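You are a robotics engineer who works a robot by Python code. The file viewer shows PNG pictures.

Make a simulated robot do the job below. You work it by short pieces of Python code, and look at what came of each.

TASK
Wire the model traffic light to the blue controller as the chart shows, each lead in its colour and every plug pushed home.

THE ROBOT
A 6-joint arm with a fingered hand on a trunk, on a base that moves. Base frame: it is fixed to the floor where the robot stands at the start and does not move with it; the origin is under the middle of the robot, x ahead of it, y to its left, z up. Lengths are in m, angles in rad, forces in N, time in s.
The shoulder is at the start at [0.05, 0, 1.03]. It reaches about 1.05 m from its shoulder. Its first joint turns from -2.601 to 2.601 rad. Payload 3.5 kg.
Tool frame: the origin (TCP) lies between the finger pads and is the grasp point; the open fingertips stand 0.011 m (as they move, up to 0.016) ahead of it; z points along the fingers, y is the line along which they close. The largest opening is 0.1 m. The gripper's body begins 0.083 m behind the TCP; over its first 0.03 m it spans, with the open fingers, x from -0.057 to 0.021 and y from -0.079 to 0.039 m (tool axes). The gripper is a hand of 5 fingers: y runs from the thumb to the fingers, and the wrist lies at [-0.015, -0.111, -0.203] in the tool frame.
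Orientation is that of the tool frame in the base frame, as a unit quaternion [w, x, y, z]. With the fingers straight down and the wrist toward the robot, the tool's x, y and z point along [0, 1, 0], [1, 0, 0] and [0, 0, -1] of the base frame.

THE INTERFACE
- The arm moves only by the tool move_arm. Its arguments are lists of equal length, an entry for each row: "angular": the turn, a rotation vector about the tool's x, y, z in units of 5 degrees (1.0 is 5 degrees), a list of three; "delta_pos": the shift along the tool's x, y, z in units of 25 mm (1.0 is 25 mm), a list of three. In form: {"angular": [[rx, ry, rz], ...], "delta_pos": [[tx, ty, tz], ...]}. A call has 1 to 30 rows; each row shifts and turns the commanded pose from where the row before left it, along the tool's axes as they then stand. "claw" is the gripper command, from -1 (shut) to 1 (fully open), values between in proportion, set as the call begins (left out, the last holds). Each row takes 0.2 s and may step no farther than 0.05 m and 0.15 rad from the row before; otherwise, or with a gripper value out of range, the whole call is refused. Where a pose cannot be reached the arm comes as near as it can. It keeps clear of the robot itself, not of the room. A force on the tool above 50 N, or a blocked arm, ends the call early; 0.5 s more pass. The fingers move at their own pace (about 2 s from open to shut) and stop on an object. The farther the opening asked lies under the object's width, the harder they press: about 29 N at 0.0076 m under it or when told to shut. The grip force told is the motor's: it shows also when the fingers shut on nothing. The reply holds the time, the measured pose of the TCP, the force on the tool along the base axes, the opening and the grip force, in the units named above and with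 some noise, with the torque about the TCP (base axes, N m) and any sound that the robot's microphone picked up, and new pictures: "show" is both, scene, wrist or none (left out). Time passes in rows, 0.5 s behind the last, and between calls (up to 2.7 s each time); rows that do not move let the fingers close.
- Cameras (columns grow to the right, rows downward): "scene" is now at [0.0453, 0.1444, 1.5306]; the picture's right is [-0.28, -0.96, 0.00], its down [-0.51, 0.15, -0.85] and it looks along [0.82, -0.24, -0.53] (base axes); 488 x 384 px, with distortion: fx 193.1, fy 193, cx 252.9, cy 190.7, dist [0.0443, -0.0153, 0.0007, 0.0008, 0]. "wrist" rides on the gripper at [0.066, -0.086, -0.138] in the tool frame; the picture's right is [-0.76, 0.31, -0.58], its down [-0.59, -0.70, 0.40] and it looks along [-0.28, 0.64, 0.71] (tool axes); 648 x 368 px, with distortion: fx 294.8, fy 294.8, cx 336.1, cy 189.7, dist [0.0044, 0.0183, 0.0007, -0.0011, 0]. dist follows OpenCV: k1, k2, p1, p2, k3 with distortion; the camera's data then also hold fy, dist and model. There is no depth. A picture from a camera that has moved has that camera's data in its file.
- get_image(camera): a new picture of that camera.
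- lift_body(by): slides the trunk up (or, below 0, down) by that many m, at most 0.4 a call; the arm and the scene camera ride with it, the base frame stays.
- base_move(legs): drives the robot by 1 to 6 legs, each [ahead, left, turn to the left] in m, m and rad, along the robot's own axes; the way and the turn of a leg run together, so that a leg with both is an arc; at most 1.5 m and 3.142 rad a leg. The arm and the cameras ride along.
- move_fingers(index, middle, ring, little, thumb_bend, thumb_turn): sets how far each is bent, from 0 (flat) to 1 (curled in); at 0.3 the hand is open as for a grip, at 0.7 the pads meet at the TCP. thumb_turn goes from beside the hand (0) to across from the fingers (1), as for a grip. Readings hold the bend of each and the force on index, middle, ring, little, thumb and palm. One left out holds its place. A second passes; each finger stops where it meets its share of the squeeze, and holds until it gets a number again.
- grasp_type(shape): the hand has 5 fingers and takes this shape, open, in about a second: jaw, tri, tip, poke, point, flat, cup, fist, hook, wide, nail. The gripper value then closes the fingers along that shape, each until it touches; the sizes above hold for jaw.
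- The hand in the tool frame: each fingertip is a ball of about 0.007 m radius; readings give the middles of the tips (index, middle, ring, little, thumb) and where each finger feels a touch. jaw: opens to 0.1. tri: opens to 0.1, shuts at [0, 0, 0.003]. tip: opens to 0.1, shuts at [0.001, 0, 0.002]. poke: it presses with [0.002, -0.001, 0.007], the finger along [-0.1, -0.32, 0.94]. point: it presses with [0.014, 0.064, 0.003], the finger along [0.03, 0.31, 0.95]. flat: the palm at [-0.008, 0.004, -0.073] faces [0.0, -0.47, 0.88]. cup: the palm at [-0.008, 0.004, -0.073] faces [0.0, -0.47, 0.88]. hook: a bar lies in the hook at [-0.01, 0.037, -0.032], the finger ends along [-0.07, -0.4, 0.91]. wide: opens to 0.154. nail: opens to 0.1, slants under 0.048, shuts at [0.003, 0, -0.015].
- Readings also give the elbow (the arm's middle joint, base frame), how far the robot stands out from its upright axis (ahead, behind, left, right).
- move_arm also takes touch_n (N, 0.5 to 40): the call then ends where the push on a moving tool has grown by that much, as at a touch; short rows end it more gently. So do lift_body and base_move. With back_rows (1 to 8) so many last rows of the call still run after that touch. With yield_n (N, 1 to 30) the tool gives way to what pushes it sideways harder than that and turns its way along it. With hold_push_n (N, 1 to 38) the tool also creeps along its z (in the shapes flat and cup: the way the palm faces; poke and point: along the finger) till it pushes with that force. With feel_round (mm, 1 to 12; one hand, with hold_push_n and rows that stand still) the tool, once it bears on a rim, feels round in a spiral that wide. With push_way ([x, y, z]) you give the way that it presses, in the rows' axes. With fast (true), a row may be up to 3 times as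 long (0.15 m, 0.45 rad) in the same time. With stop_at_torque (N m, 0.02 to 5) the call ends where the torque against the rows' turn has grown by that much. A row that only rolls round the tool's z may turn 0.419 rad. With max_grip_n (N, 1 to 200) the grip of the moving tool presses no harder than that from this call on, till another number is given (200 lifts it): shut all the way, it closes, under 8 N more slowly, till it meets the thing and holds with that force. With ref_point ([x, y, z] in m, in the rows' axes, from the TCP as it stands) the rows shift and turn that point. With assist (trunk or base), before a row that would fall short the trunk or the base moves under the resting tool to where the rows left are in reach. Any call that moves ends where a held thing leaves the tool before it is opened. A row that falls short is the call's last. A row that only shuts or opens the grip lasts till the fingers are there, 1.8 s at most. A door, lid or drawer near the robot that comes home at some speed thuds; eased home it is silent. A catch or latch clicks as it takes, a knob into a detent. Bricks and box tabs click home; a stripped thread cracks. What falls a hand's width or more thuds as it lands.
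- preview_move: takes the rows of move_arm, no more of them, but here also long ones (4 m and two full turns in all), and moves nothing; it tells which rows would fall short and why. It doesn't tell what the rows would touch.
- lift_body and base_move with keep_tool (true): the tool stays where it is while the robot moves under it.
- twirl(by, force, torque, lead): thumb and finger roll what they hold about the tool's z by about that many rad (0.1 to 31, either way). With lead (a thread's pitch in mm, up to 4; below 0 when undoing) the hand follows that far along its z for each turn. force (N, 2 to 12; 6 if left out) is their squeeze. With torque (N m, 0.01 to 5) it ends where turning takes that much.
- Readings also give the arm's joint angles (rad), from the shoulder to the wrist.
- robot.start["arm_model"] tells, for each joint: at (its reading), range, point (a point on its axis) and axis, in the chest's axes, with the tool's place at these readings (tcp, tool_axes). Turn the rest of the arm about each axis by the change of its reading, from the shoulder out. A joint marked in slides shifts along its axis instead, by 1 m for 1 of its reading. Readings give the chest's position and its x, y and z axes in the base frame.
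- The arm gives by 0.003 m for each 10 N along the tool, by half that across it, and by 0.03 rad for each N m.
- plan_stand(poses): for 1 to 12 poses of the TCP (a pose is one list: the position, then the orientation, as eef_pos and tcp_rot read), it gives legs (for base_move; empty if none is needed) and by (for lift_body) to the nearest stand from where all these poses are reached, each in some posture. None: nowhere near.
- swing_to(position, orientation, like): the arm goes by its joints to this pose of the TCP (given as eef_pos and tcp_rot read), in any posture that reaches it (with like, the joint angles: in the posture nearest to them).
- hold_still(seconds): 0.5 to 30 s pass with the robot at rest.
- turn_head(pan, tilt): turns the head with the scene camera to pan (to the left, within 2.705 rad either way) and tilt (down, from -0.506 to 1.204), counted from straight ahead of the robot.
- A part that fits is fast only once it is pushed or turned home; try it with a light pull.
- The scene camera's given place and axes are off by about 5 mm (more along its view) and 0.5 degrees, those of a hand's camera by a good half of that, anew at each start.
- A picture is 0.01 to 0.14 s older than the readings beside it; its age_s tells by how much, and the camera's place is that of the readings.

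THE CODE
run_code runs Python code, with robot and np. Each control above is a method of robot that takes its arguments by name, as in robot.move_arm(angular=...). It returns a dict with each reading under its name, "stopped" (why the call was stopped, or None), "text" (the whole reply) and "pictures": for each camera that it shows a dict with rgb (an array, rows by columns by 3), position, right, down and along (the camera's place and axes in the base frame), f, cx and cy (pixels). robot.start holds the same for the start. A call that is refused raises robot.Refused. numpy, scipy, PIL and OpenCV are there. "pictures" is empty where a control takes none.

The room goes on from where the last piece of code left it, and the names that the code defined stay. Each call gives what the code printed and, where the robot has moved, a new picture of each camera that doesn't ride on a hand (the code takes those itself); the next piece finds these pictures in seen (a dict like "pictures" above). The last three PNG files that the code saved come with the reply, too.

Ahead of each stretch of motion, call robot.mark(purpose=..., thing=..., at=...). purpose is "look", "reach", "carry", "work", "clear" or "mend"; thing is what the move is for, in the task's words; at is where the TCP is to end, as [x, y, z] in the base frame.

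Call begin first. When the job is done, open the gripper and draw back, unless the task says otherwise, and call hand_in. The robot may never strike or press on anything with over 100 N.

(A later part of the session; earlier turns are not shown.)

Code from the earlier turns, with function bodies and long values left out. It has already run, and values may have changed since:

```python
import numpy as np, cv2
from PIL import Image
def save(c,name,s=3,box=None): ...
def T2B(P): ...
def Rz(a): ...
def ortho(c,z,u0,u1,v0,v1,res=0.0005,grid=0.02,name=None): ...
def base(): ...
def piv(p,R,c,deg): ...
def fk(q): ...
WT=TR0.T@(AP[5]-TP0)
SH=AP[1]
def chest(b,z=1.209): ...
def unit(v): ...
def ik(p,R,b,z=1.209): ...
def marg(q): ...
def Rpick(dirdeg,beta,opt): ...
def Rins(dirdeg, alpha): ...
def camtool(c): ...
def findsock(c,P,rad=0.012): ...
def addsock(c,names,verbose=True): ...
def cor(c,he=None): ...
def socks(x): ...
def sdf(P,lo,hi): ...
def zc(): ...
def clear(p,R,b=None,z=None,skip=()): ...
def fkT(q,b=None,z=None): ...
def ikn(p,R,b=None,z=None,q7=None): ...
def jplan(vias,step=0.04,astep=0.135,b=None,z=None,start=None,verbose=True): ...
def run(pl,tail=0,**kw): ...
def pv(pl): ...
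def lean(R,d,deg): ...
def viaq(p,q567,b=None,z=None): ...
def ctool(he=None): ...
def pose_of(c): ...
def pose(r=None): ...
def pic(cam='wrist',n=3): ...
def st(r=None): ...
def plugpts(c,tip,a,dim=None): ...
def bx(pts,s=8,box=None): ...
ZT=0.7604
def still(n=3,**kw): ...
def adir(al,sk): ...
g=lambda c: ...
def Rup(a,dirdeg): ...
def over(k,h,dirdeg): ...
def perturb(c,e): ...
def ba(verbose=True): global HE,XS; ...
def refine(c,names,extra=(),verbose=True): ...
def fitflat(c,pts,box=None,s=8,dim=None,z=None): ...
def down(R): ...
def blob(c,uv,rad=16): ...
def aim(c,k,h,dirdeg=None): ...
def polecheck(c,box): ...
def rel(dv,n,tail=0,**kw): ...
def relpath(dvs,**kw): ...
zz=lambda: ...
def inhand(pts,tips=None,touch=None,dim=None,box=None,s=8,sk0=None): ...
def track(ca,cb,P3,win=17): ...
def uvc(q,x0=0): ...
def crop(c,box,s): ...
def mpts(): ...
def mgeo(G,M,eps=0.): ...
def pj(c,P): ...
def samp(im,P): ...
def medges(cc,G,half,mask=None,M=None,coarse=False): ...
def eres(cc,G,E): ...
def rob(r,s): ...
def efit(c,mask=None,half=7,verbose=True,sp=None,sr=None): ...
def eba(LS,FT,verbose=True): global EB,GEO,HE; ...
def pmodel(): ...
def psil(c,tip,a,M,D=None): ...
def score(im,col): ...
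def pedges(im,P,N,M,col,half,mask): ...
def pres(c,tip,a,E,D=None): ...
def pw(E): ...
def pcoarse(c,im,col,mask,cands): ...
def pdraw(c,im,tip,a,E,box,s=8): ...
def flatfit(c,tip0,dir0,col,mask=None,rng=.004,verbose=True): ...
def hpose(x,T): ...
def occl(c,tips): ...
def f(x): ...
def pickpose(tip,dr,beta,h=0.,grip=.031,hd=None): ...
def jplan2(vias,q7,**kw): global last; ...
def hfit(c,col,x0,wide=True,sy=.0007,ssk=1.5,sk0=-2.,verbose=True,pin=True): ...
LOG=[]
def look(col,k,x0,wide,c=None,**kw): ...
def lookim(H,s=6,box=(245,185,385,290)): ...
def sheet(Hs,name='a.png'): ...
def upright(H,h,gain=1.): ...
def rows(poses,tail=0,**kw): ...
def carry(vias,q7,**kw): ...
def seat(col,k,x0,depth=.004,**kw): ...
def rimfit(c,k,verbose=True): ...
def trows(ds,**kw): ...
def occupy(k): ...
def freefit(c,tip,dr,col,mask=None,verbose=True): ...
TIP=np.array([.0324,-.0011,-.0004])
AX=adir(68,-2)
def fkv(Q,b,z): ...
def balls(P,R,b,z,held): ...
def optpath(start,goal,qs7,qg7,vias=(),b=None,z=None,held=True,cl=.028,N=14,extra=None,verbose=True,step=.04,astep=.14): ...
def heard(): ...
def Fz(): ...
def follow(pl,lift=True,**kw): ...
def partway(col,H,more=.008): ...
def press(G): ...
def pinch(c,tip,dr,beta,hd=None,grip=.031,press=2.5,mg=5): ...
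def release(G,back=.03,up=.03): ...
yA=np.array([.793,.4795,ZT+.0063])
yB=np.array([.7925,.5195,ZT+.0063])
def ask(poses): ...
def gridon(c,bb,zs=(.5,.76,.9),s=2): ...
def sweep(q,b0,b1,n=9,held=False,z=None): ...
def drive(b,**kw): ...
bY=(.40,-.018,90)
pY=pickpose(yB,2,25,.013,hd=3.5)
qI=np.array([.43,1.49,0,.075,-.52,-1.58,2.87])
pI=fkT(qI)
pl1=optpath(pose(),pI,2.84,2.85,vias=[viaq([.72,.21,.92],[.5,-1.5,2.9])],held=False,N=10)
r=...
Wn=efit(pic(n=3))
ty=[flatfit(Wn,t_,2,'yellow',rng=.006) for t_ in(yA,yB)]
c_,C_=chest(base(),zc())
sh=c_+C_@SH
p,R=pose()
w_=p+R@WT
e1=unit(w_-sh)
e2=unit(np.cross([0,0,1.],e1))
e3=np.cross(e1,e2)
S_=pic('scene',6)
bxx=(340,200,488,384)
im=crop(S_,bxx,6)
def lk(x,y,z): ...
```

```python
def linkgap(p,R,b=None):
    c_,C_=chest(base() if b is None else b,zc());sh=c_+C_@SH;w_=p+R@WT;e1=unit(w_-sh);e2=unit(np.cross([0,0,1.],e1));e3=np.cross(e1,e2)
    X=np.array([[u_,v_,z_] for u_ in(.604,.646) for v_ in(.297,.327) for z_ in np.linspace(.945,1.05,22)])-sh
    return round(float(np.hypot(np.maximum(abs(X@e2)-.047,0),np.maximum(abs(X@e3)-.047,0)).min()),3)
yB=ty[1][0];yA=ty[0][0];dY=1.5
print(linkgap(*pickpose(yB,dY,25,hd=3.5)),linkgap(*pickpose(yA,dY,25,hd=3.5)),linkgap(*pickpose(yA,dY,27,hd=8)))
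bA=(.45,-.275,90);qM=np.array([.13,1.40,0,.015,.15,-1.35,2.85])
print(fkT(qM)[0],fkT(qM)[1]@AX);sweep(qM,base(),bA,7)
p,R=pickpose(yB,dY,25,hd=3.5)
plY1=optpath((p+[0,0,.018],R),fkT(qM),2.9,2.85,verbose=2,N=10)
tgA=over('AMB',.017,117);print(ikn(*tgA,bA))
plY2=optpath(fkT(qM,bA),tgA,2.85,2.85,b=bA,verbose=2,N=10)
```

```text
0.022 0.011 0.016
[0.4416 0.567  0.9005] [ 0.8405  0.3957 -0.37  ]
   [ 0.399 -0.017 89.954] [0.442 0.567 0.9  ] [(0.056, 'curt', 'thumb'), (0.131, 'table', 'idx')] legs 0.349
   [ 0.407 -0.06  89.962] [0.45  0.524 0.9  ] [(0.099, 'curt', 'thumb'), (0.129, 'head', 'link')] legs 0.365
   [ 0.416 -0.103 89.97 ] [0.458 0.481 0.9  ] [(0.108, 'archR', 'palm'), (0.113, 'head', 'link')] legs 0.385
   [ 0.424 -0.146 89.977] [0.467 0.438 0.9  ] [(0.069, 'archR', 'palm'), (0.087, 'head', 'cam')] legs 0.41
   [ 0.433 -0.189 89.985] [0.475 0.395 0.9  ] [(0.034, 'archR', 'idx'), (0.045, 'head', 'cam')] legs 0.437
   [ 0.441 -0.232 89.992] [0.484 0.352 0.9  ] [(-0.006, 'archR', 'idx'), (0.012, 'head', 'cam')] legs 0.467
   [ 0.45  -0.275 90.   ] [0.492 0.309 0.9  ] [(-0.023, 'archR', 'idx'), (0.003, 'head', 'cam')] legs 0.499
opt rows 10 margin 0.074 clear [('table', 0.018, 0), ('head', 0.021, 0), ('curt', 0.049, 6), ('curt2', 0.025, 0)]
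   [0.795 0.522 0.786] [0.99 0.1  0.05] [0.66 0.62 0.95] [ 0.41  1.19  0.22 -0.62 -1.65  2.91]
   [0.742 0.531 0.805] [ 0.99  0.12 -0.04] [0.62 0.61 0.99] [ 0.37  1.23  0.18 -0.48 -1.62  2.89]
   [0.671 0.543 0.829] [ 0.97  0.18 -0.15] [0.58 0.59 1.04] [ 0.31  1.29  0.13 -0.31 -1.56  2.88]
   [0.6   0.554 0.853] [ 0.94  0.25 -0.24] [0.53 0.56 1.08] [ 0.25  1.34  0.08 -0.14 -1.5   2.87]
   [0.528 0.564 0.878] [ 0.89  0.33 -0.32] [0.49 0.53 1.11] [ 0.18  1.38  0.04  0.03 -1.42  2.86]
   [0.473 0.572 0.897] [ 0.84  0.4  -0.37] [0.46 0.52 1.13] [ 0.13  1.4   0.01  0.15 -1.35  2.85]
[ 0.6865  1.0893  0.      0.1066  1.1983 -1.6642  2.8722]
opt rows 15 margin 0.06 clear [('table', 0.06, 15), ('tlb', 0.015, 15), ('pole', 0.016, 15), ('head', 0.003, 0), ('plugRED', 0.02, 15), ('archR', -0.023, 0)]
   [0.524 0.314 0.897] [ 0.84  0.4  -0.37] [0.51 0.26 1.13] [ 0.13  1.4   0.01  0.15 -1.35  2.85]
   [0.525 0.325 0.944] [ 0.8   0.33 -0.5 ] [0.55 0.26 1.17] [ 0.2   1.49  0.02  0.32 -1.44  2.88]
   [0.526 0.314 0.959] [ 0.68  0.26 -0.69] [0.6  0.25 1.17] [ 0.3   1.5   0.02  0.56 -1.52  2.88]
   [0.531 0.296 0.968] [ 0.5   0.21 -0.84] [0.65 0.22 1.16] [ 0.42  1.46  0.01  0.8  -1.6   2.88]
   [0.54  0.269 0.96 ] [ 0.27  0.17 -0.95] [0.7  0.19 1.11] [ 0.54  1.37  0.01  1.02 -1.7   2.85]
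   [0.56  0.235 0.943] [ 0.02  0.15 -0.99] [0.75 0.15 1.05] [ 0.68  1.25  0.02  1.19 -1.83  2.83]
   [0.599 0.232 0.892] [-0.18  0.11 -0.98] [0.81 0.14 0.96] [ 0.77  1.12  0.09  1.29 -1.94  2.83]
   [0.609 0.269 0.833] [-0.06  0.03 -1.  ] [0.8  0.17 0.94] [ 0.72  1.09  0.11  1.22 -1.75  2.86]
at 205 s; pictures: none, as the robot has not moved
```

```python
bA=(.44,-.30,90);qM=np.array([.11,1.49,0,.012,.22,-1.42,2.85])
print(fkT(qM)[0],fkT(qM)[1]@AX);sweep(qM,base(),bA,7)
plY1=optpath((p+[0,0,.018],R),fkT(qM),2.9,2.85,verbose=2,N=10)
print(ikn(*tgA,bA))
plY2=optpath(fkT(qM,bA),tgA,2.85,2.85,b=bA,verbose=2,N=10,cl=.024)
```

```text
[0.4157 0.5766 0.9485] [ 0.804   0.4271 -0.4138]
   [ 0.399 -0.017 89.954] [0.416 0.577 0.948] [(0.048, 'curt', 'thumb'), (0.167, 'head', 'link')] legs 0.349
   [ 0.406 -0.064 89.962] [0.423 0.529 0.948] [(0.095, 'curt', 'thumb'), (0.156, 'head', 'link')] legs 0.364
   [ 0.412 -0.111 89.97 ] [0.429 0.482 0.948] [(0.127, 'arch4', 'palm'), (0.13, 'archR', 'idx')] legs 0.385
   [ 0.419 -0.159 89.977] [0.436 0.435 0.948] [(0.084, 'archR', 'idx'), (0.099, 'arch4', 'lit')] legs 0.411
   [ 0.426 -0.206 89.985] [0.443 0.388 0.948] [(0.042, 'archR', 'idx'), (0.069, 'head', 'cam')] legs 0.44
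   [ 0.433 -0.253 89.992] [0.45  0.341 0.948] [(0.022, 'archR', 'idx'), (0.053, 'head', 'cam')] legs 0.472
   [ 0.44 -0.3  90.  ] [0.456 0.294 0.948] [(0.024, 'archR', 'idx'), (0.052, 'head', 'cam')] legs 0.507
opt rows 11 margin 0.059 clear [('table', 0.018, 0), ('head', 0.021, 0), ('curt', 0.044, 6), ('curt2', 0.025, 0)]
   [0.795 0.522 0.786] [0.99 0.1  0.05] [0.66 0.62 0.95] [ 0.41  1.19  0.22 -0.62 -1.65  2.91]
   [0.744 0.532 0.809] [ 0.99  0.12 -0.04] [0.62 0.61 1.  ] [ 0.37  1.24  0.18 -0.49 -1.63  2.89]
   [0.675 0.545 0.84 ] [ 0.97  0.17 -0.15] [0.58 0.59 1.05] [ 0.31  1.31  0.13 -0.31 -1.6   2.87]
   [0.605 0.557 0.871] [ 0.94  0.24 -0.25] [0.54 0.57 1.1 ] [ 0.25  1.37  0.09 -0.14 -1.56  2.86]
   [0.535 0.569 0.903] [ 0.89  0.32 -0.34] [0.5  0.55 1.13] [ 0.19  1.43  0.05  0.02 -1.51  2.85]
   [0.465 0.58  0.935] [ 0.82  0.4  -0.4 ] [0.46 0.52 1.16] [ 0.13  1.48  0.02  0.18 -1.44  2.85]
[ 0.6717  1.1088  0.      0.1295  1.2071 -1.6589  2.8953]
opt rows 17 margin 0.059 clear [('table', 0.06, 17), ('tlb', 0.015, 17), ('pole', 0.016, 17), ('head', 0.024, 12), ('plugRED', 0.02, 17), ('archR', 0.003, 17)]
   [0.488 0.3   0.943] [ 0.8   0.43 -0.41] [0.49 0.24 1.17] [ 0.11  1.49  0.01  0.22 -1.42  2.85]
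   [0.504 0.284 0.942] [ 0.71  0.41 -0.57] [0.55 0.23 1.16] [ 0.23  1.48  0.01  0.41 -1.5   2.74]
   [0.527 0.268 0.943] [ 0.52  0.41 -0.75] [0.63 0.22 1.15] [ 0.39  1.45  0.03  0.62 -1.69  2.59]
   [0.534 0.271 0.945] [ 0.32  0.38 -0.87] [0.69 0.23 1.12] [ 0.48  1.4   0.07  0.81 -1.83  2.56]
   [0.516 0.278 0.947] [ 0.24  0.29 -0.93] [0.69 0.21 1.1 ] [ 0.49  1.36  0.06  1.01 -1.74  2.71]
   [0.51  0.279 0.947] [ 0.18  0.22 -0.96] [0.68 0.18 1.08] [ 0.51  1.3   0.03  1.16 -1.59  2.83]
   [0.55  0.266 0.944] [ 0.1   0.17 -0.98] [0.71 0.13 1.05] [ 0.61  1.25  0.01  1.29 -1.53  2.88]
   [0.606 0.257 0.908] [ 0.05  0.12 -0.99] [0.76 0.12 1.02] [ 0.72  1.2   0.05  1.28 -1.6   2.89]
   [0.609 0.274 0.839] [ 0.    0.02 -1.  ] [0.78 0.16 0.95] [ 0.69  1.13  0.12  1.22 -1.66  2.89]
at 205 s; pictures: none, as the robot has not moved
```

```python
bA=(.44,-.31,90);qM=np.array([.14,1.49,0,.012,.25,-1.42,2.85]);sweep(qM,base(),bA,5)
plY1=optpath((p+[0,0,.018],R),fkT(qM),2.9,2.85,verbose=1,N=10)
vv=[viaq([.52,.25,.95],[.65,-1.45,2.87],bA),viaq([.575,.235,.93],[1.05,-1.52,2.9],bA),viaq([.603,.258,.885],[1.2,-1.63,2.9],bA),(*tgA,2.9)]
plY2=jplan2(vv,2.85,start=fkT(qM,bA),b=bA,astep=.14)
for p_,R_ in list(zip(*plY2)): print((p_+R_@TIP).round(3),ikn(p_,R_,bA,q7=2.8).round(2)[3:],clear(p_,R_,bA)[:3])
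pY=pickpose(yB,dY,25,.013,hd=3.5)
pl2=optpath(pose(),pY,2.85,2.9,held=False,N=8);print([linkgap(p_,R_) for p_,R_ in zip(*pl2)])
```

```text
[ 0.399 -0.017 89.954] [0.426 0.577 0.95 ] [(0.048, 'curt', 'thumb'), (0.16, 'head', 'link')] legs 0.349
   [ 0.409 -0.09  89.966] [0.436 0.504 0.95 ] [(0.121, 'curt', 'thumb'), (0.141, 'head', 'link')] legs 0.375
   [ 0.419 -0.164 89.977] [0.446 0.43  0.95 ] [(0.08, 'archR', 'idx'), (0.089, 'head', 'cam')] legs 0.413
   [ 0.43  -0.237 89.989] [0.456 0.357 0.95 ] [(0.024, 'archR', 'idx'), (0.045, 'head', 'cam')] legs 0.46
   [ 0.44 -0.31 90.  ] [0.466 0.284 0.95 ] [(0.025, 'archR', 'idx'), (0.049, 'head', 'cam')] legs 0.513
opt rows 11 margin 0.059 clear [('table', 0.018, 0), ('head', 0.021, 0), ('curt', 0.048, 11), ('curt2', 0.025, 0)]
rows 12 margin -0.048 min|q6| 1.42 zmin 0.852 clear [(0.003, 'archR', 'mid', 12), (0.016, 'pole', 'thumb', 12), (0.02, 'plugRED', 'idx', 12), (0.04, 'tlb', 'thumb', 12), (0.042, 'head', 'lit', 12)]
  vias q [[0.14, 1.49, 0.01, 0.25, -1.42, 2.85], [0.41, 1.42, -0.01, 0.65, -1.45, 2.87], [0.65, 1.26, 0.01, 1.05, -1.52, 2.9], [0.71, 1.15, 0.09, 1.2, -1.63, 2.9], [0.66, 1.11, 0.14, 1.21, -1.65, 2.9]]
[0.498 0.289 0.944] [ 0.01  0.25 -1.42  2.85] [(0.025, 'archR', 'idx'), (0.049, 'head', 'cam'), (0.092, 'arch4', 'lit')]
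[0.506 0.282 0.943] [ 0.01  0.3  -1.42  2.85] [(0.027, 'archR', 'idx'), (0.047, 'head', 'cam'), (0.099, 'arch4', 'lit')]
[0.52  0.268 0.94 ] [-0.    0.41 -1.43  2.86] [(0.029, 'archR', 'idx'), (0.056, 'head', 'cam'), (0.108, 'pole', 'thumb')]
[0.532 0.257 0.936] [-0.01  0.51 -1.44  2.86] [(0.031, 'archR', 'idx'), (0.069, 'head', 'thumb'), (0.094, 'pole', 'thumb')]
[0.543 0.248 0.933] [-0.01  0.62 -1.45  2.87] [(0.034, 'archR', 'idx'), (0.059, 'head', 'thumb'), (0.083, 'pole', 'thumb')]
[0.554 0.241 0.929] [-0.01  0.72 -1.46  2.87] [(0.036, 'archR', 'idx'), (0.05, 'head', 'thumb'), (0.073, 'pole', 'thumb')]
[0.566 0.235 0.924] [-0.01  0.82 -1.47  2.88] [(0.037, 'archR', 'idx'), (0.045, 'head', 'thumb'), (0.066, 'pole', 'thumb')]
[0.578 0.23  0.916] [-0.    0.91 -1.49  2.89] [(0.035, 'archR', 'thumb'), (0.047, 'head', 'thumb'), (0.064, 'pole', 'thumb')]
[0.586 0.226 0.906] [ 0.01  1.01 -1.51  2.9 ] [(0.033, 'archR', 'thumb'), (0.053, 'head', 'thumb'), (0.068, 'pole', 'thumb')]
[0.592 0.228 0.891] [ 0.03  1.11 -1.55  2.9 ] [(0.029, 'archR', 'idx'), (0.053, 'head', 'thumb'), (0.067, 'pole', 'thumb')]
[0.605 0.242 0.864] [ 0.07  1.19 -1.62  2.9 ] [(0.022, 'archR', 'idx'), (0.054, 'pole', 'thumb'), (0.055, 'head', 'thumb')]
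[0.608 0.264 0.834] [ 0.12  1.21 -1.65  2.9 ] [(0.012, 'archR', 'ring'), (0.033, 'pole', 'thumb'), (0.035, 'plugRED', 'idx')]
[0.602 0.279 0.822] [ 0.14  1.21 -1.65  2.9 ] [(0.003, 'archR', 'mid'), (0.016, 'pole', 'thumb'), (0.02, 'plugRED', 'idx')]
opt rows 7 margin 0.068 clear [('table', 0.014, 7), ('head', 0.02, 7), ('curt2', 0.025, 7)]
[0.083, 0.073, 0.055, 0.041, 0.034, 0.033, 0.027, 0.022]
at 205 s; pictures: none, as the robot has not moved
```

```python
bA=(.42,-.32,90);qM=np.array([.17,1.49,0,.012,.28,-1.42,2.85]);sweep(qM,base(),bA,5)
plY1=optpath((p+[0,0,.018],R),fkT(qM),2.9,2.85,verbose=1,N=10)
vv=[viaq([.52,.255,.95],[.65,-1.47,2.87],bA),viaq([.575,.238,.93],[1.03,-1.56,2.89],bA),viaq([.603,.258,.885],[1.18,-1.66,2.9],bA),(*tgA,2.9)]
plY2=jplan2(vv,2.85,start=fkT(qM,bA),b=bA,astep=.14)
for al in(58,68,76):
    AX=adir(al,-2);print(al,ikn(*over('AMB',0,117),bA,q7=2.8).round(2))
AX=adir(68,-2)
r=follow(pl2,lift=False,claw=-.55);st()
Wa=efit(pic(n=3));save(Wa,'w.png',2);t_,d_,E=flatfit(Wa,yB,dY,'yellow',occl(Wa,Wa['tips']),rng=.005)
Image.fromarray(pdraw(Wa,Wa['rgb'],t_,Rz(d_)@[1.,0,0],E,(250,170,400,300),6)).save('a.png')
print('pose',Wa['pose'][0],'want',pickpose(t_,d_,25,0,hd=d_+2)[0],linkgap(*Wa['pose']))
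```

```text
[ 0.399 -0.017 89.954] [0.436 0.577 0.951] [(0.048, 'curt', 'thumb'), (0.152, 'head', 'link')] legs 0.349
   [ 0.404 -0.093 89.966] [0.441 0.501 0.951] [(0.124, 'curt', 'thumb'), (0.135, 'head', 'link')] legs 0.371
   [ 0.409 -0.169 89.977] [0.446 0.426 0.951] [(0.075, 'archR', 'idx'), (0.079, 'head', 'cam')] legs 0.406
   [ 0.415 -0.244 89.989] [0.451 0.35  0.951] [(0.024, 'archR', 'idx'), (0.044, 'head', 'cam')] legs 0.452
   [ 0.42 -0.32 90.  ] [0.456 0.274 0.951] [(0.03, 'archR', 'idx'), (0.059, 'head', 'cam')] legs 0.505
opt rows 11 margin 0.059 clear [('table', 0.018, 0), ('head', 0.021, 0), ('curt', 0.048, 11), ('curt2', 0.025, 0)]
rows 12 margin 0.059 min|q6| 1.42 zmin 0.852 clear [(0.003, 'archR', 'mid', 12), (0.016, 'pole', 'thumb', 12), (0.02, 'plugRED', 'idx', 12), (0.04, 'tlb', 'thumb', 12), (0.042, 'head', 'thumb', 6)]
  vias q [[0.17, 1.49, 0.01, 0.28, -1.42, 2.85], [0.44, 1.43, 0.01, 0.65, -1.47, 2.87], [0.67, 1.27, 0.04, 1.03, -1.56, 2.89], [0.72, 1.17, 0.11, 1.18, -1.66, 2.9], [0.68, 1.13, 0.15, 1.21, -1.67, 2.91]]
58 [ 0.64  1.15  0.    0.16  1.09 -1.62  3.04]
68 [ 0.68  1.1   0.    0.16  1.2  -1.66  2.89]
76 [ 0.7   1.07  0.    0.17  1.29 -1.71  2.77]
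stop None t 206.5 p [0.7674 0.5199 0.767 ] rd [ 1.3 -0.8 -1.4] F [-0.1  0.1  0.7] w 0.0236 gf 0.0 ff [0.0, 0.1, 0.1, 0.1, 0.0, 0.0] q [0.422, 1.183, 0.0, 0.218, -0.616, -1.642, 2.906]
efit n 119 inl 0.99 med 0.07 tcp shift [-0.4 -1.4 -1.4] rot [ 0.5 -1.6 -2.8]
flat tip [0.7932 0.5254 0.7666] dir 0.5 n [18  5  2 12  0] mean res [0.0, -0.24, -0.31, 0.02, None]
pose [0.7671 0.5186 0.7656] want [0.7658 0.5246 0.7541] 0.021
at 207 s; pictures: scene, w.png, a.png
```

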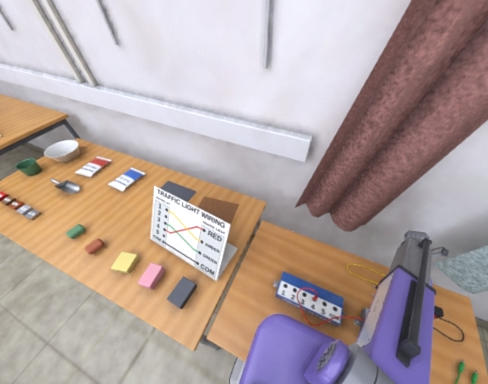

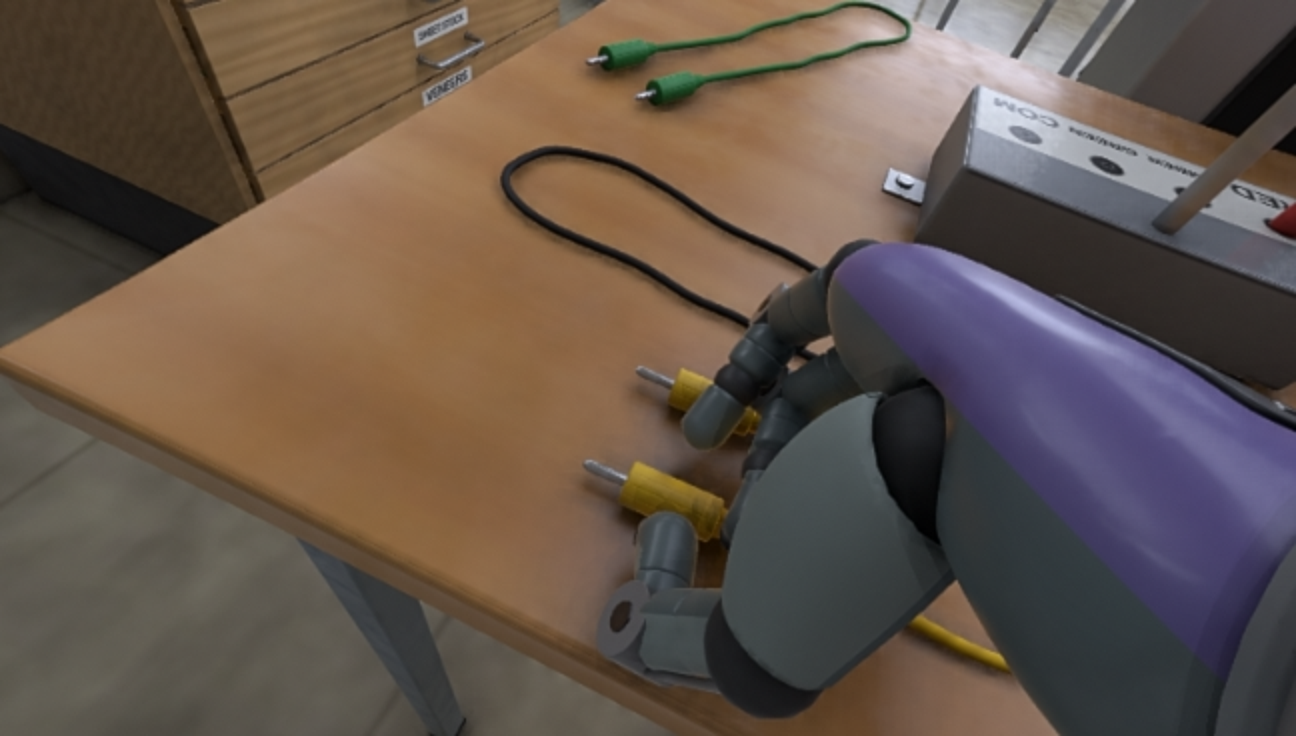

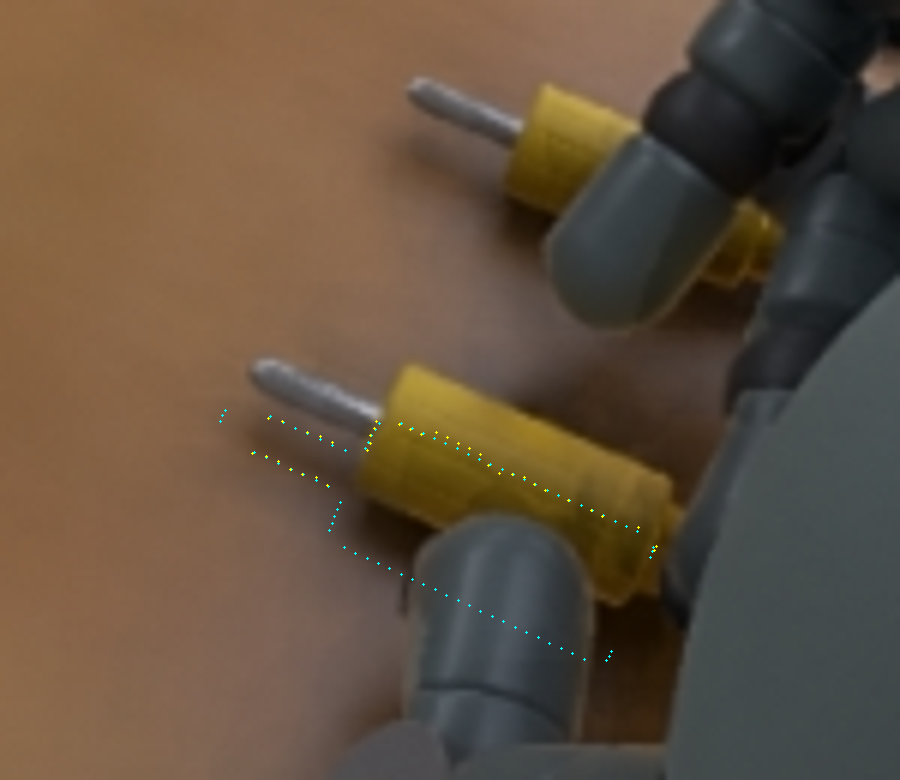

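```python
print(Wa['rgb'][226:258:2,319].tolist());print(Wa['rgb'][236:276:3,349].tolist())
print('green',Wa['rgb'][34:56:2,338].tolist())
def score(im,col):
    r,g_,b=[im[...,i].astype(float) for i in range(3)];S=r+g_+b+20
    if col=='red': return np.clip(((r-g_)/S-.18)/.14,0,1)
    if col=='yellow': return np.clip(((g_-b)/S-.13)/.07,0,1)*np.clip((g_/(r+5)-.58)/.08,0,1)
    if col=='green': return np.clip(((g_-r)/S-.05)/.10,0,1)*np.clip(((g_-b)/S-.03)/.07,0,1)
    return np.clip((50-(r+g_+b)/3)/18,0,1)
t_,d_,E=flatfit(Wa,(.7925,.5195),dY,'yellow',occl(Wa,Wa['tips']),rng=.004)
Image.fromarray(pdraw(Wa,Wa['rgb'],t_,Rz(d_)@[1.,0,0],E,(270,200,390,290),8)).save('a.png')
Image.fromarray((np.hstack([score(Wa['rgb'],'yellow'),score(Wa['rgb'],'green')])*255).astype(np.uint8)).save('b.png')
print('pose',Wa['pose'][0],'want',pickpose(t_,d_,25,0,hd=d_+2)[0])
```

```text
[[125, 100, 85], [124, 100, 83], [133, 109, 71], [174, 147, 66], [175, 148, 57], [166, 140, 56], [157, 131, 53], [145, 120, 43], [123, 100, 25], [115, 93, 21], [101, 80, 14], [91, 71, 12], [84, 63, 9], [79, 56, 5], [80, 58, 13], [51, 33, 6]]
[[61, 41, 25], [60, 42, 26], [55, 37, 16], [141, 114, 53], [128, 103, 44], [111, 90, 41], [92, 73, 25], [75, 58, 11], [68, 50, 5], [72, 52, 8], [65, 44, 9], [73, 54, 29], [41, 29, 15], [40, 28, 14]]
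green [[136, 107, 76], [115, 122, 88], [75, 127, 89], [72, 127, 92], [62, 113, 79], [43, 88, 55], [23, 59, 29], [28, 47, 21], [44, 40, 21], [63, 50, 32], [85, 64, 44]]
flat tip [0.7933 0.5197 0.7666] dir 2.2 n [31 10  6 14  3] mean res [-0.1, 0.01, 0.1, 0.05, -0.07]
pose [0.7671 0.5186 0.7656] want [0.7659 0.5182 0.7541]
at 207 s; pictures: a.png, b.png
```

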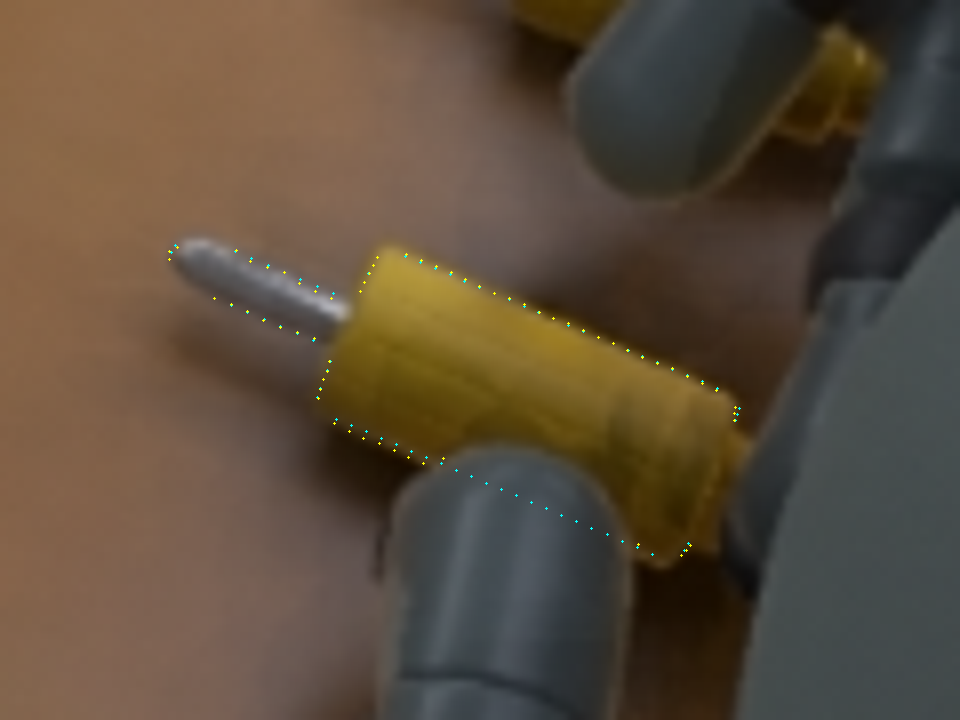

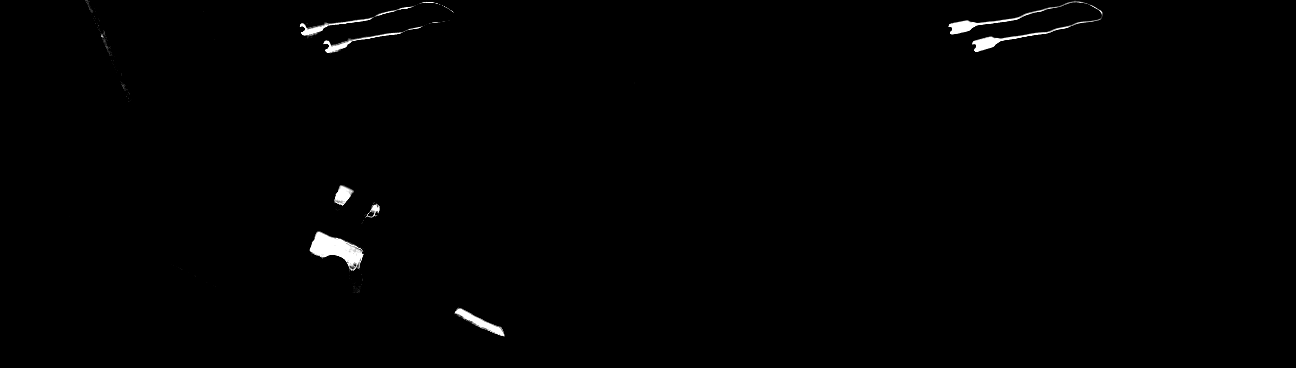

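```python
def press(G):
    dn=G['dn'];still(1,claw=-1,max_grip_n=18);st();L=G['gap']+.0054;n=int(np.ceil(L/.0015))
    trows([dn*L/n]*n,touch_n=15);st();snap=bool(heard());G['c1']=pic(n=1)
    if snap:
        L=(Fz()+2.5)/1.9/1000+.0015;trows([-dn*L/3]*3+[0*dn]*2);st();G['c2']=pic(n=1)
    return snap
def inhole(H): return H['inl']>.65 and H['n'][0]>=10 and H['c']['q'][1]>.55 and H['off'][2]<-.0018 and H['tilt']<5 and np.hypot(*H['off'][:2])<.003
n0=len(LOG);G=None
if pinch(Wa,t_,d_,23.5,hd=d_+1,mg=4):
    Wb=pic(n=1);H0=hfit(Wb,'yellow',[.031,.002,0,66,0],sk0=0,ssk=4)
    x0=np.array([.031,.003,.0005,68,-1.5])
    robot.mark(purpose='carry',thing='yellow lead plug to traffic light socket AMBER',at=T2B(over('AMB',-.014,117)[0]).tolist())
    r=follow(plY1);st();Wc=pic(n=1)
    if not r['stopped']: r=drive(bA)
    if not r['stopped']: r=follow(plY2,lift=False)
    if r['stopped']: st()
    else:
        H,done=seat('yellow','AMB',x0,sk0=-1.5)
        if done and inhole(H): G=partway('yellow',H,.0085)
    if len(LOG)>n0: sheet(LOG[n0:]);save(LOG[-1]['c'],'w.png',2)
```

```text
stop None t 207.6 p [0.7652 0.5181 0.7565] rd [ 2.8  1.4 -2.1] F [0.1 0.2 0.2] w 0.0236 gf 0.2 ff [0.1, 0.0, 0.0, 0.0, 0.1, 0.1] q [0.428, 1.173, 0.0, 0.223, -0.595, -1.641, 2.901]
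stop None t 208.2 p [0.7649 0.5194 0.754 ] rd [ 2.7 -0.2 -0.4] F [-0.2 -0.2  0.9] w 0.0236 gf 0.0 ff [0.7, 0.0, 0.0, 0.0, 0.0, 0.0] q [0.426, 1.173, 0.0, 0.223, -0.595, -1.641, 2.901]
stop None t 210.1 p [0.7654 0.5192 0.7542] rd [ 0.6 -0.5 -1. ] F [0.2 0.1 3.8] w 0.0065 gf 4.3 ff [5.8, 0.0, 0.0, 0.1, 6.8, 0.0] q [0.426, 1.171, 0.0, 0.223, -0.595, -1.639, 2.901]
hfit tip [31.7 -1.3 -1.6] grip,out,side [31.1  1.3  0.2] al,sk [67.3 -0.9] n [19 10  6 14  3] res [-0.26, 0.05, 0.09, 0.39, 0.25] inl 0.77
stop None t 213.2 p [0.4348 0.5766 0.95  ] rd [ 1.9  1.1 -0.7] F [-0.4  0.3 -1.2] w 0.0065 gf 4.1 ff [4.1, 0.0, 0.0, 0.0, 3.8, 0.1] q [0.173, 1.489, 0.0, 0.012, 0.272, -1.426, 2.85]
stop None t 215.3 p [0.4546 0.2779 0.9497] rd [ 3.2  0.4 -0.7] F [-0.7  0.4 -0.4] w 0.0065 gf 4.1 ff [4.0, 0.0, 0.1, 0.0, 3.8, 0.0] q [0.175, 1.489, 0.0, 0.01, 0.278, -1.417, 2.845]
base [ 0.4232 -0.3145 90.069 ] 1.2092
hfit tip [31.2 -1.  -0.8] grip,out,side [30.8  4.2  0.6] al,sk [70.7 -1.1] n [23 10  5 14  0] res [-0.09, 0.0, -0.03, 0.16, None] inl 0.96
efit n 304 inl 0.89 med 0.14 tcp shift [-0.1 -0.4 -0.7] rot [-1.6  2.   0.1]
  t 218.4 tip-socket [ 1.9  1.4 19.4] axis [ 0.004 -0.046 -0.999] tilt 2.6 ok True w 0.0063 ff [3.8, 0.0, 0.0, 0.0, 3.7, 0.0] F [ 0.8 -0.3 -1.2] stop None []
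hfit tip [31.1 -0.8 -0.6] grip,out,side [30.8  4.5  0.8] al,sk [70.7 -1. ] n [22 10  5 14  3] res [-0.06, 0.03, 0.08, 0.2, 0.01] inl 0.98
efit n 245 inl 0.82 med 0.19 tcp shift [ 0.2  0.6 -0.5] rot [-0.9 -0.4 -2.7]
  t 219.5 tip-socket [-0.2  0.1  4.1] axis [ 0.004 -0.004 -1.   ] tilt 0.3 ok True w 0.0063 ff [3.7, 0.1, 0.0, 0.0, 3.8, 0.0] F [ 0.5 -0.5  0.5] stop None []
hfit tip [30.2 -0.7  0.3] grip,out,side [30.6  4.4  1.1] al,sk [68.7 -1. ] n [22 10  6  0  0] res [-0.05, 0.0, 0.1, None, None] inl 0.95
efit n 230 inl 0.75 med 0.26 tcp shift [ 0.3  0.9 -0.9] rot [-0.3  1.5 -4.9]
  t 221.8 tip-socket [ 0.   0.9 -3.3] axis [-0.012  0.027 -1.   ] tilt 1.7 ok False w 0.0063 ff [4.2, 0.0, 0.1, 0.1, 4.0, 0.0] F [0.3 0.1 1.5] stop None []
stop None t 223.2 p [0.5968 0.2874 0.8251] rd [ 1.1 -1.3 -2.6] F [0.9 0.8 6.7] w 0.0055 gf 6.5 ff [6.9, 0.0, 0.1, 0.1, 8.7, 0.0] q [0.695, 1.075, 0.0, 0.162, 1.218, -1.663, 2.817]
hfit tip [36.8 -2.5 -3.9] grip,out,side [35.8  0.1  0.2] al,sk [73.  -2.7] n [44 10  6  0  0] res [0.02, -0.02, 0.44, None, None] inl 0.95
  gap 3.2 dz 2.6 xy [ 1.2 -0.6] axis [ 0.049 -0.026 -0.998]
at 224 s; pictures: scene, a.png, w.png
```

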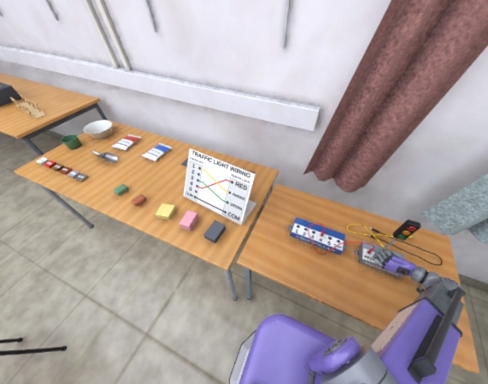

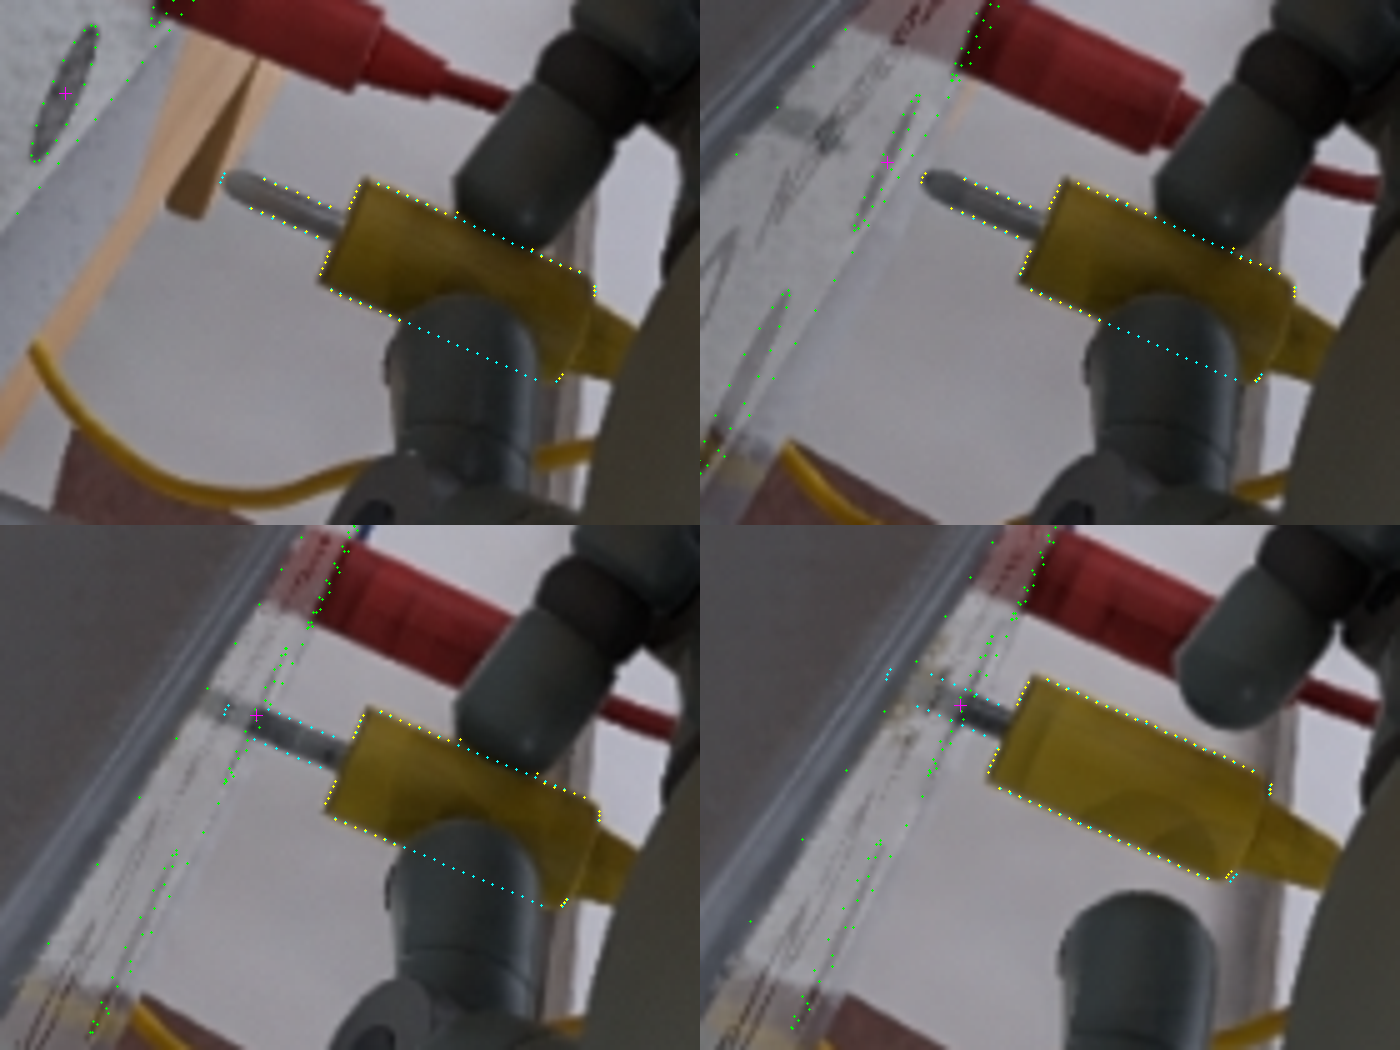

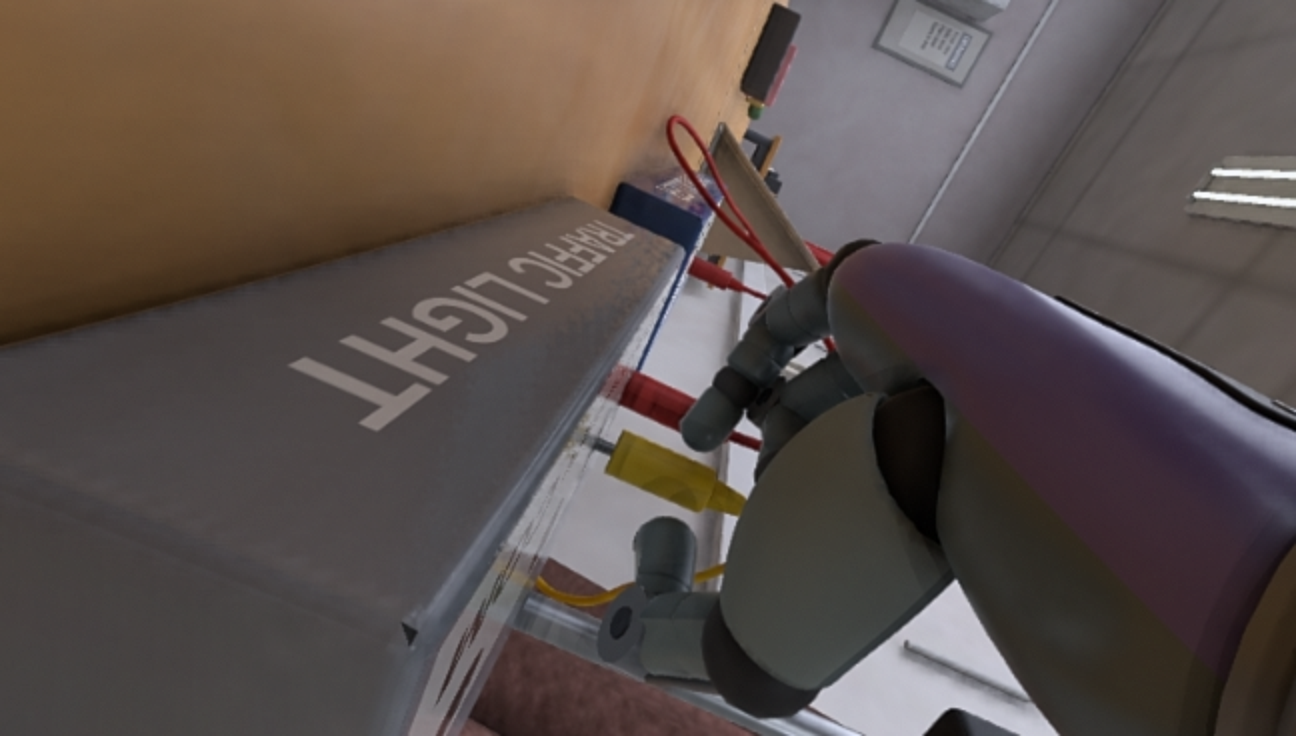

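```python
G['gap']=.0055;snap=press(G);print(snap)
Image.fromarray(np.vstack([crop(G[k_],(260,170,400,280),6) for k_ in('c1','c2') if k_ in G])).save('a.png')
S_=pic('scene',5);save(S_,'s.png',7,(270,190,470,330))
```

```text
stop None t 226.0 p [0.595  0.2914 0.8304] rd [ 0.2 -1.7 -0.6] F [ 0.5 -0.1  0.1] w 0.0066 gf 18.2 ff [15.9, 0.0, 0.0, 0.0, 17.4, 0.0] q [0.689, 1.086, 0.0, 0.161, 1.222, -1.663, 2.829]
stop None t 228.0 p [0.5948 0.2899 0.8239] rd [ 2.1  0.8 -0.9] F [ 0.8  0.8 12.9] w 0.0062 gf 17.9 ff [17.4, 0.0, 0.1, 0.1, 19.6, 0.0] q [0.689, 1.075, 0.0, 0.164, 1.22, -1.66, 2.82]
    ['heard: snap']
stop None t 229.0 p [0.5964 0.2924 0.8282] rd [ 0.5 -0.5 -2.2] F [ 1.4 -0.2 -0.7] w 0.0056 gf 18.4 ff [16.7, 0.0, 0.0, 0.0, 18.4, 0.2] q [0.688, 1.082, 0.0, 0.162, 1.222, -1.662, 2.824]
True
at 229 s; pictures: scene, a.png, s.png
```

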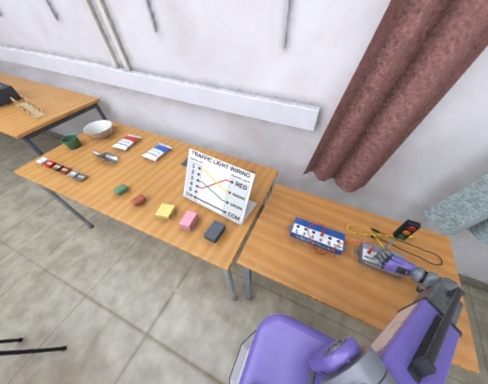

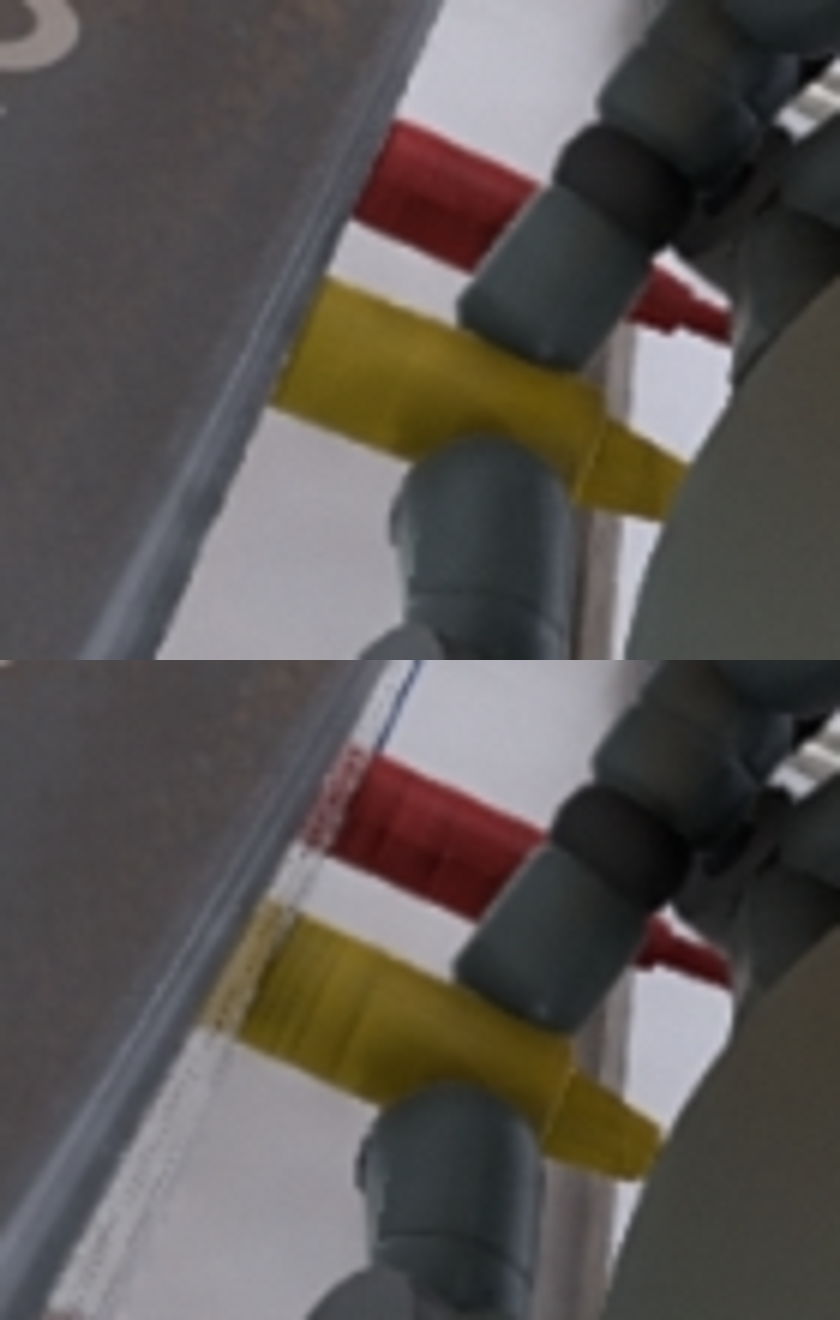

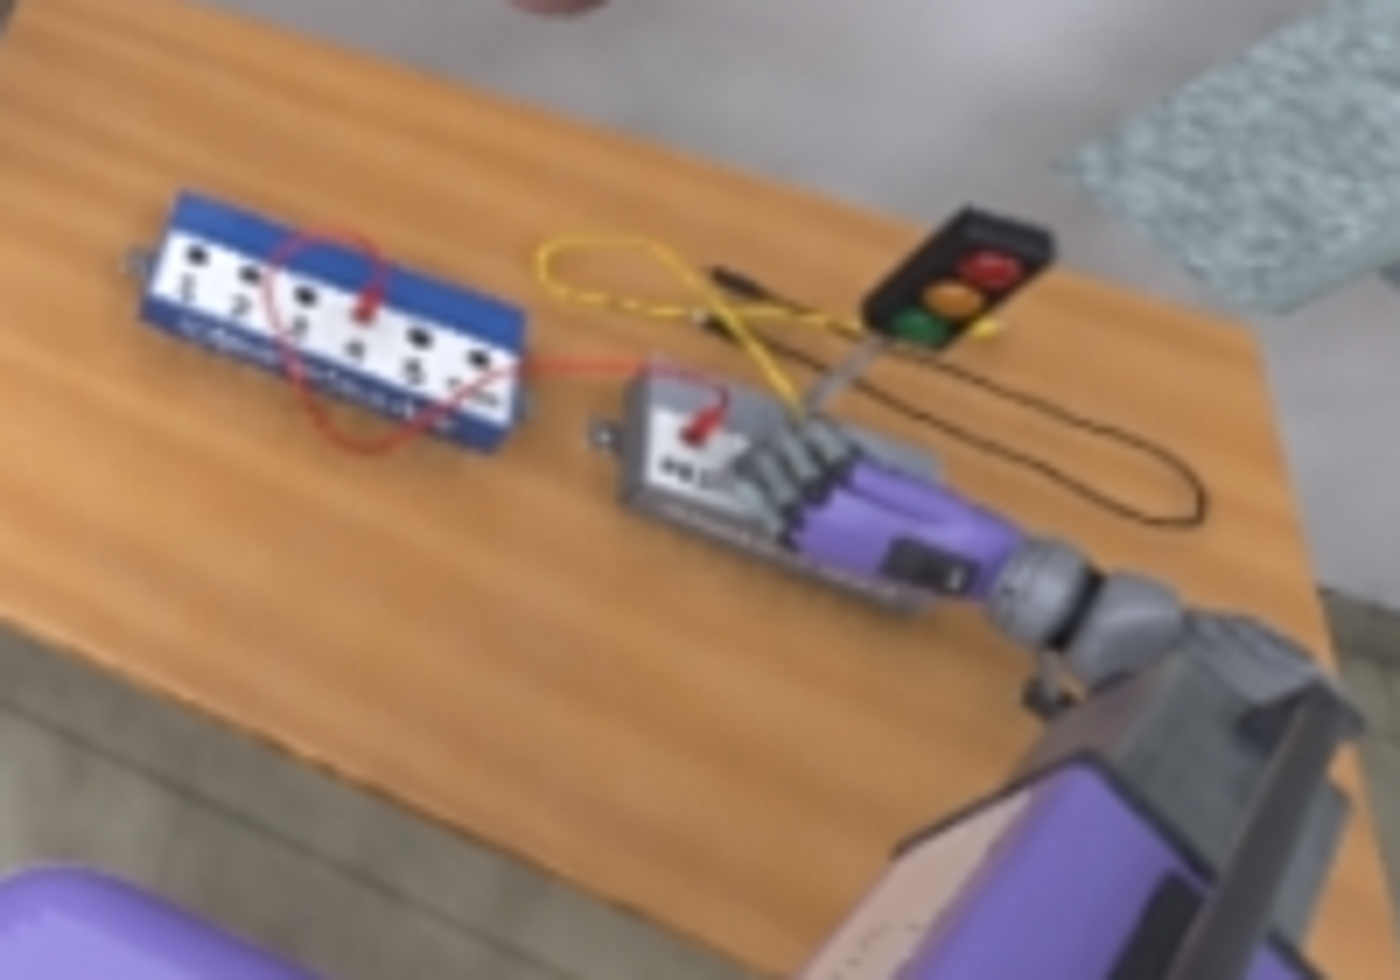

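```python
release(G,.035,.035);st();occupy('AMB')
Wh=efit(pic(n=2));save(Wh,'w.png',2)
S_=pic('scene',8);ortho(S_,ZT+.005,.35,.95,.2,.6,.0005,.02,'s.png');save(Wc,'a.png',2)
```

```text
stop None t 231.4 p [0.6102 0.2599 0.8641] rd [ 1.  -0.8 -2.9] F [-0.9 -0.7  0.2] w 0.0241 gf 0.0 ff [0.0, 0.0, 0.1, 0.1, 0.1, 0.0] q [0.745, 1.122, 0.0, 0.133, 1.197, -1.721, 2.845]
efit n 302 inl 0.91 med 0.12 tcp shift [-0.6 -0.2 -1.3] rot [-1.9 -2.1 -1.4]
at 231 s; pictures: scene, w.png, s.png, a.png
```

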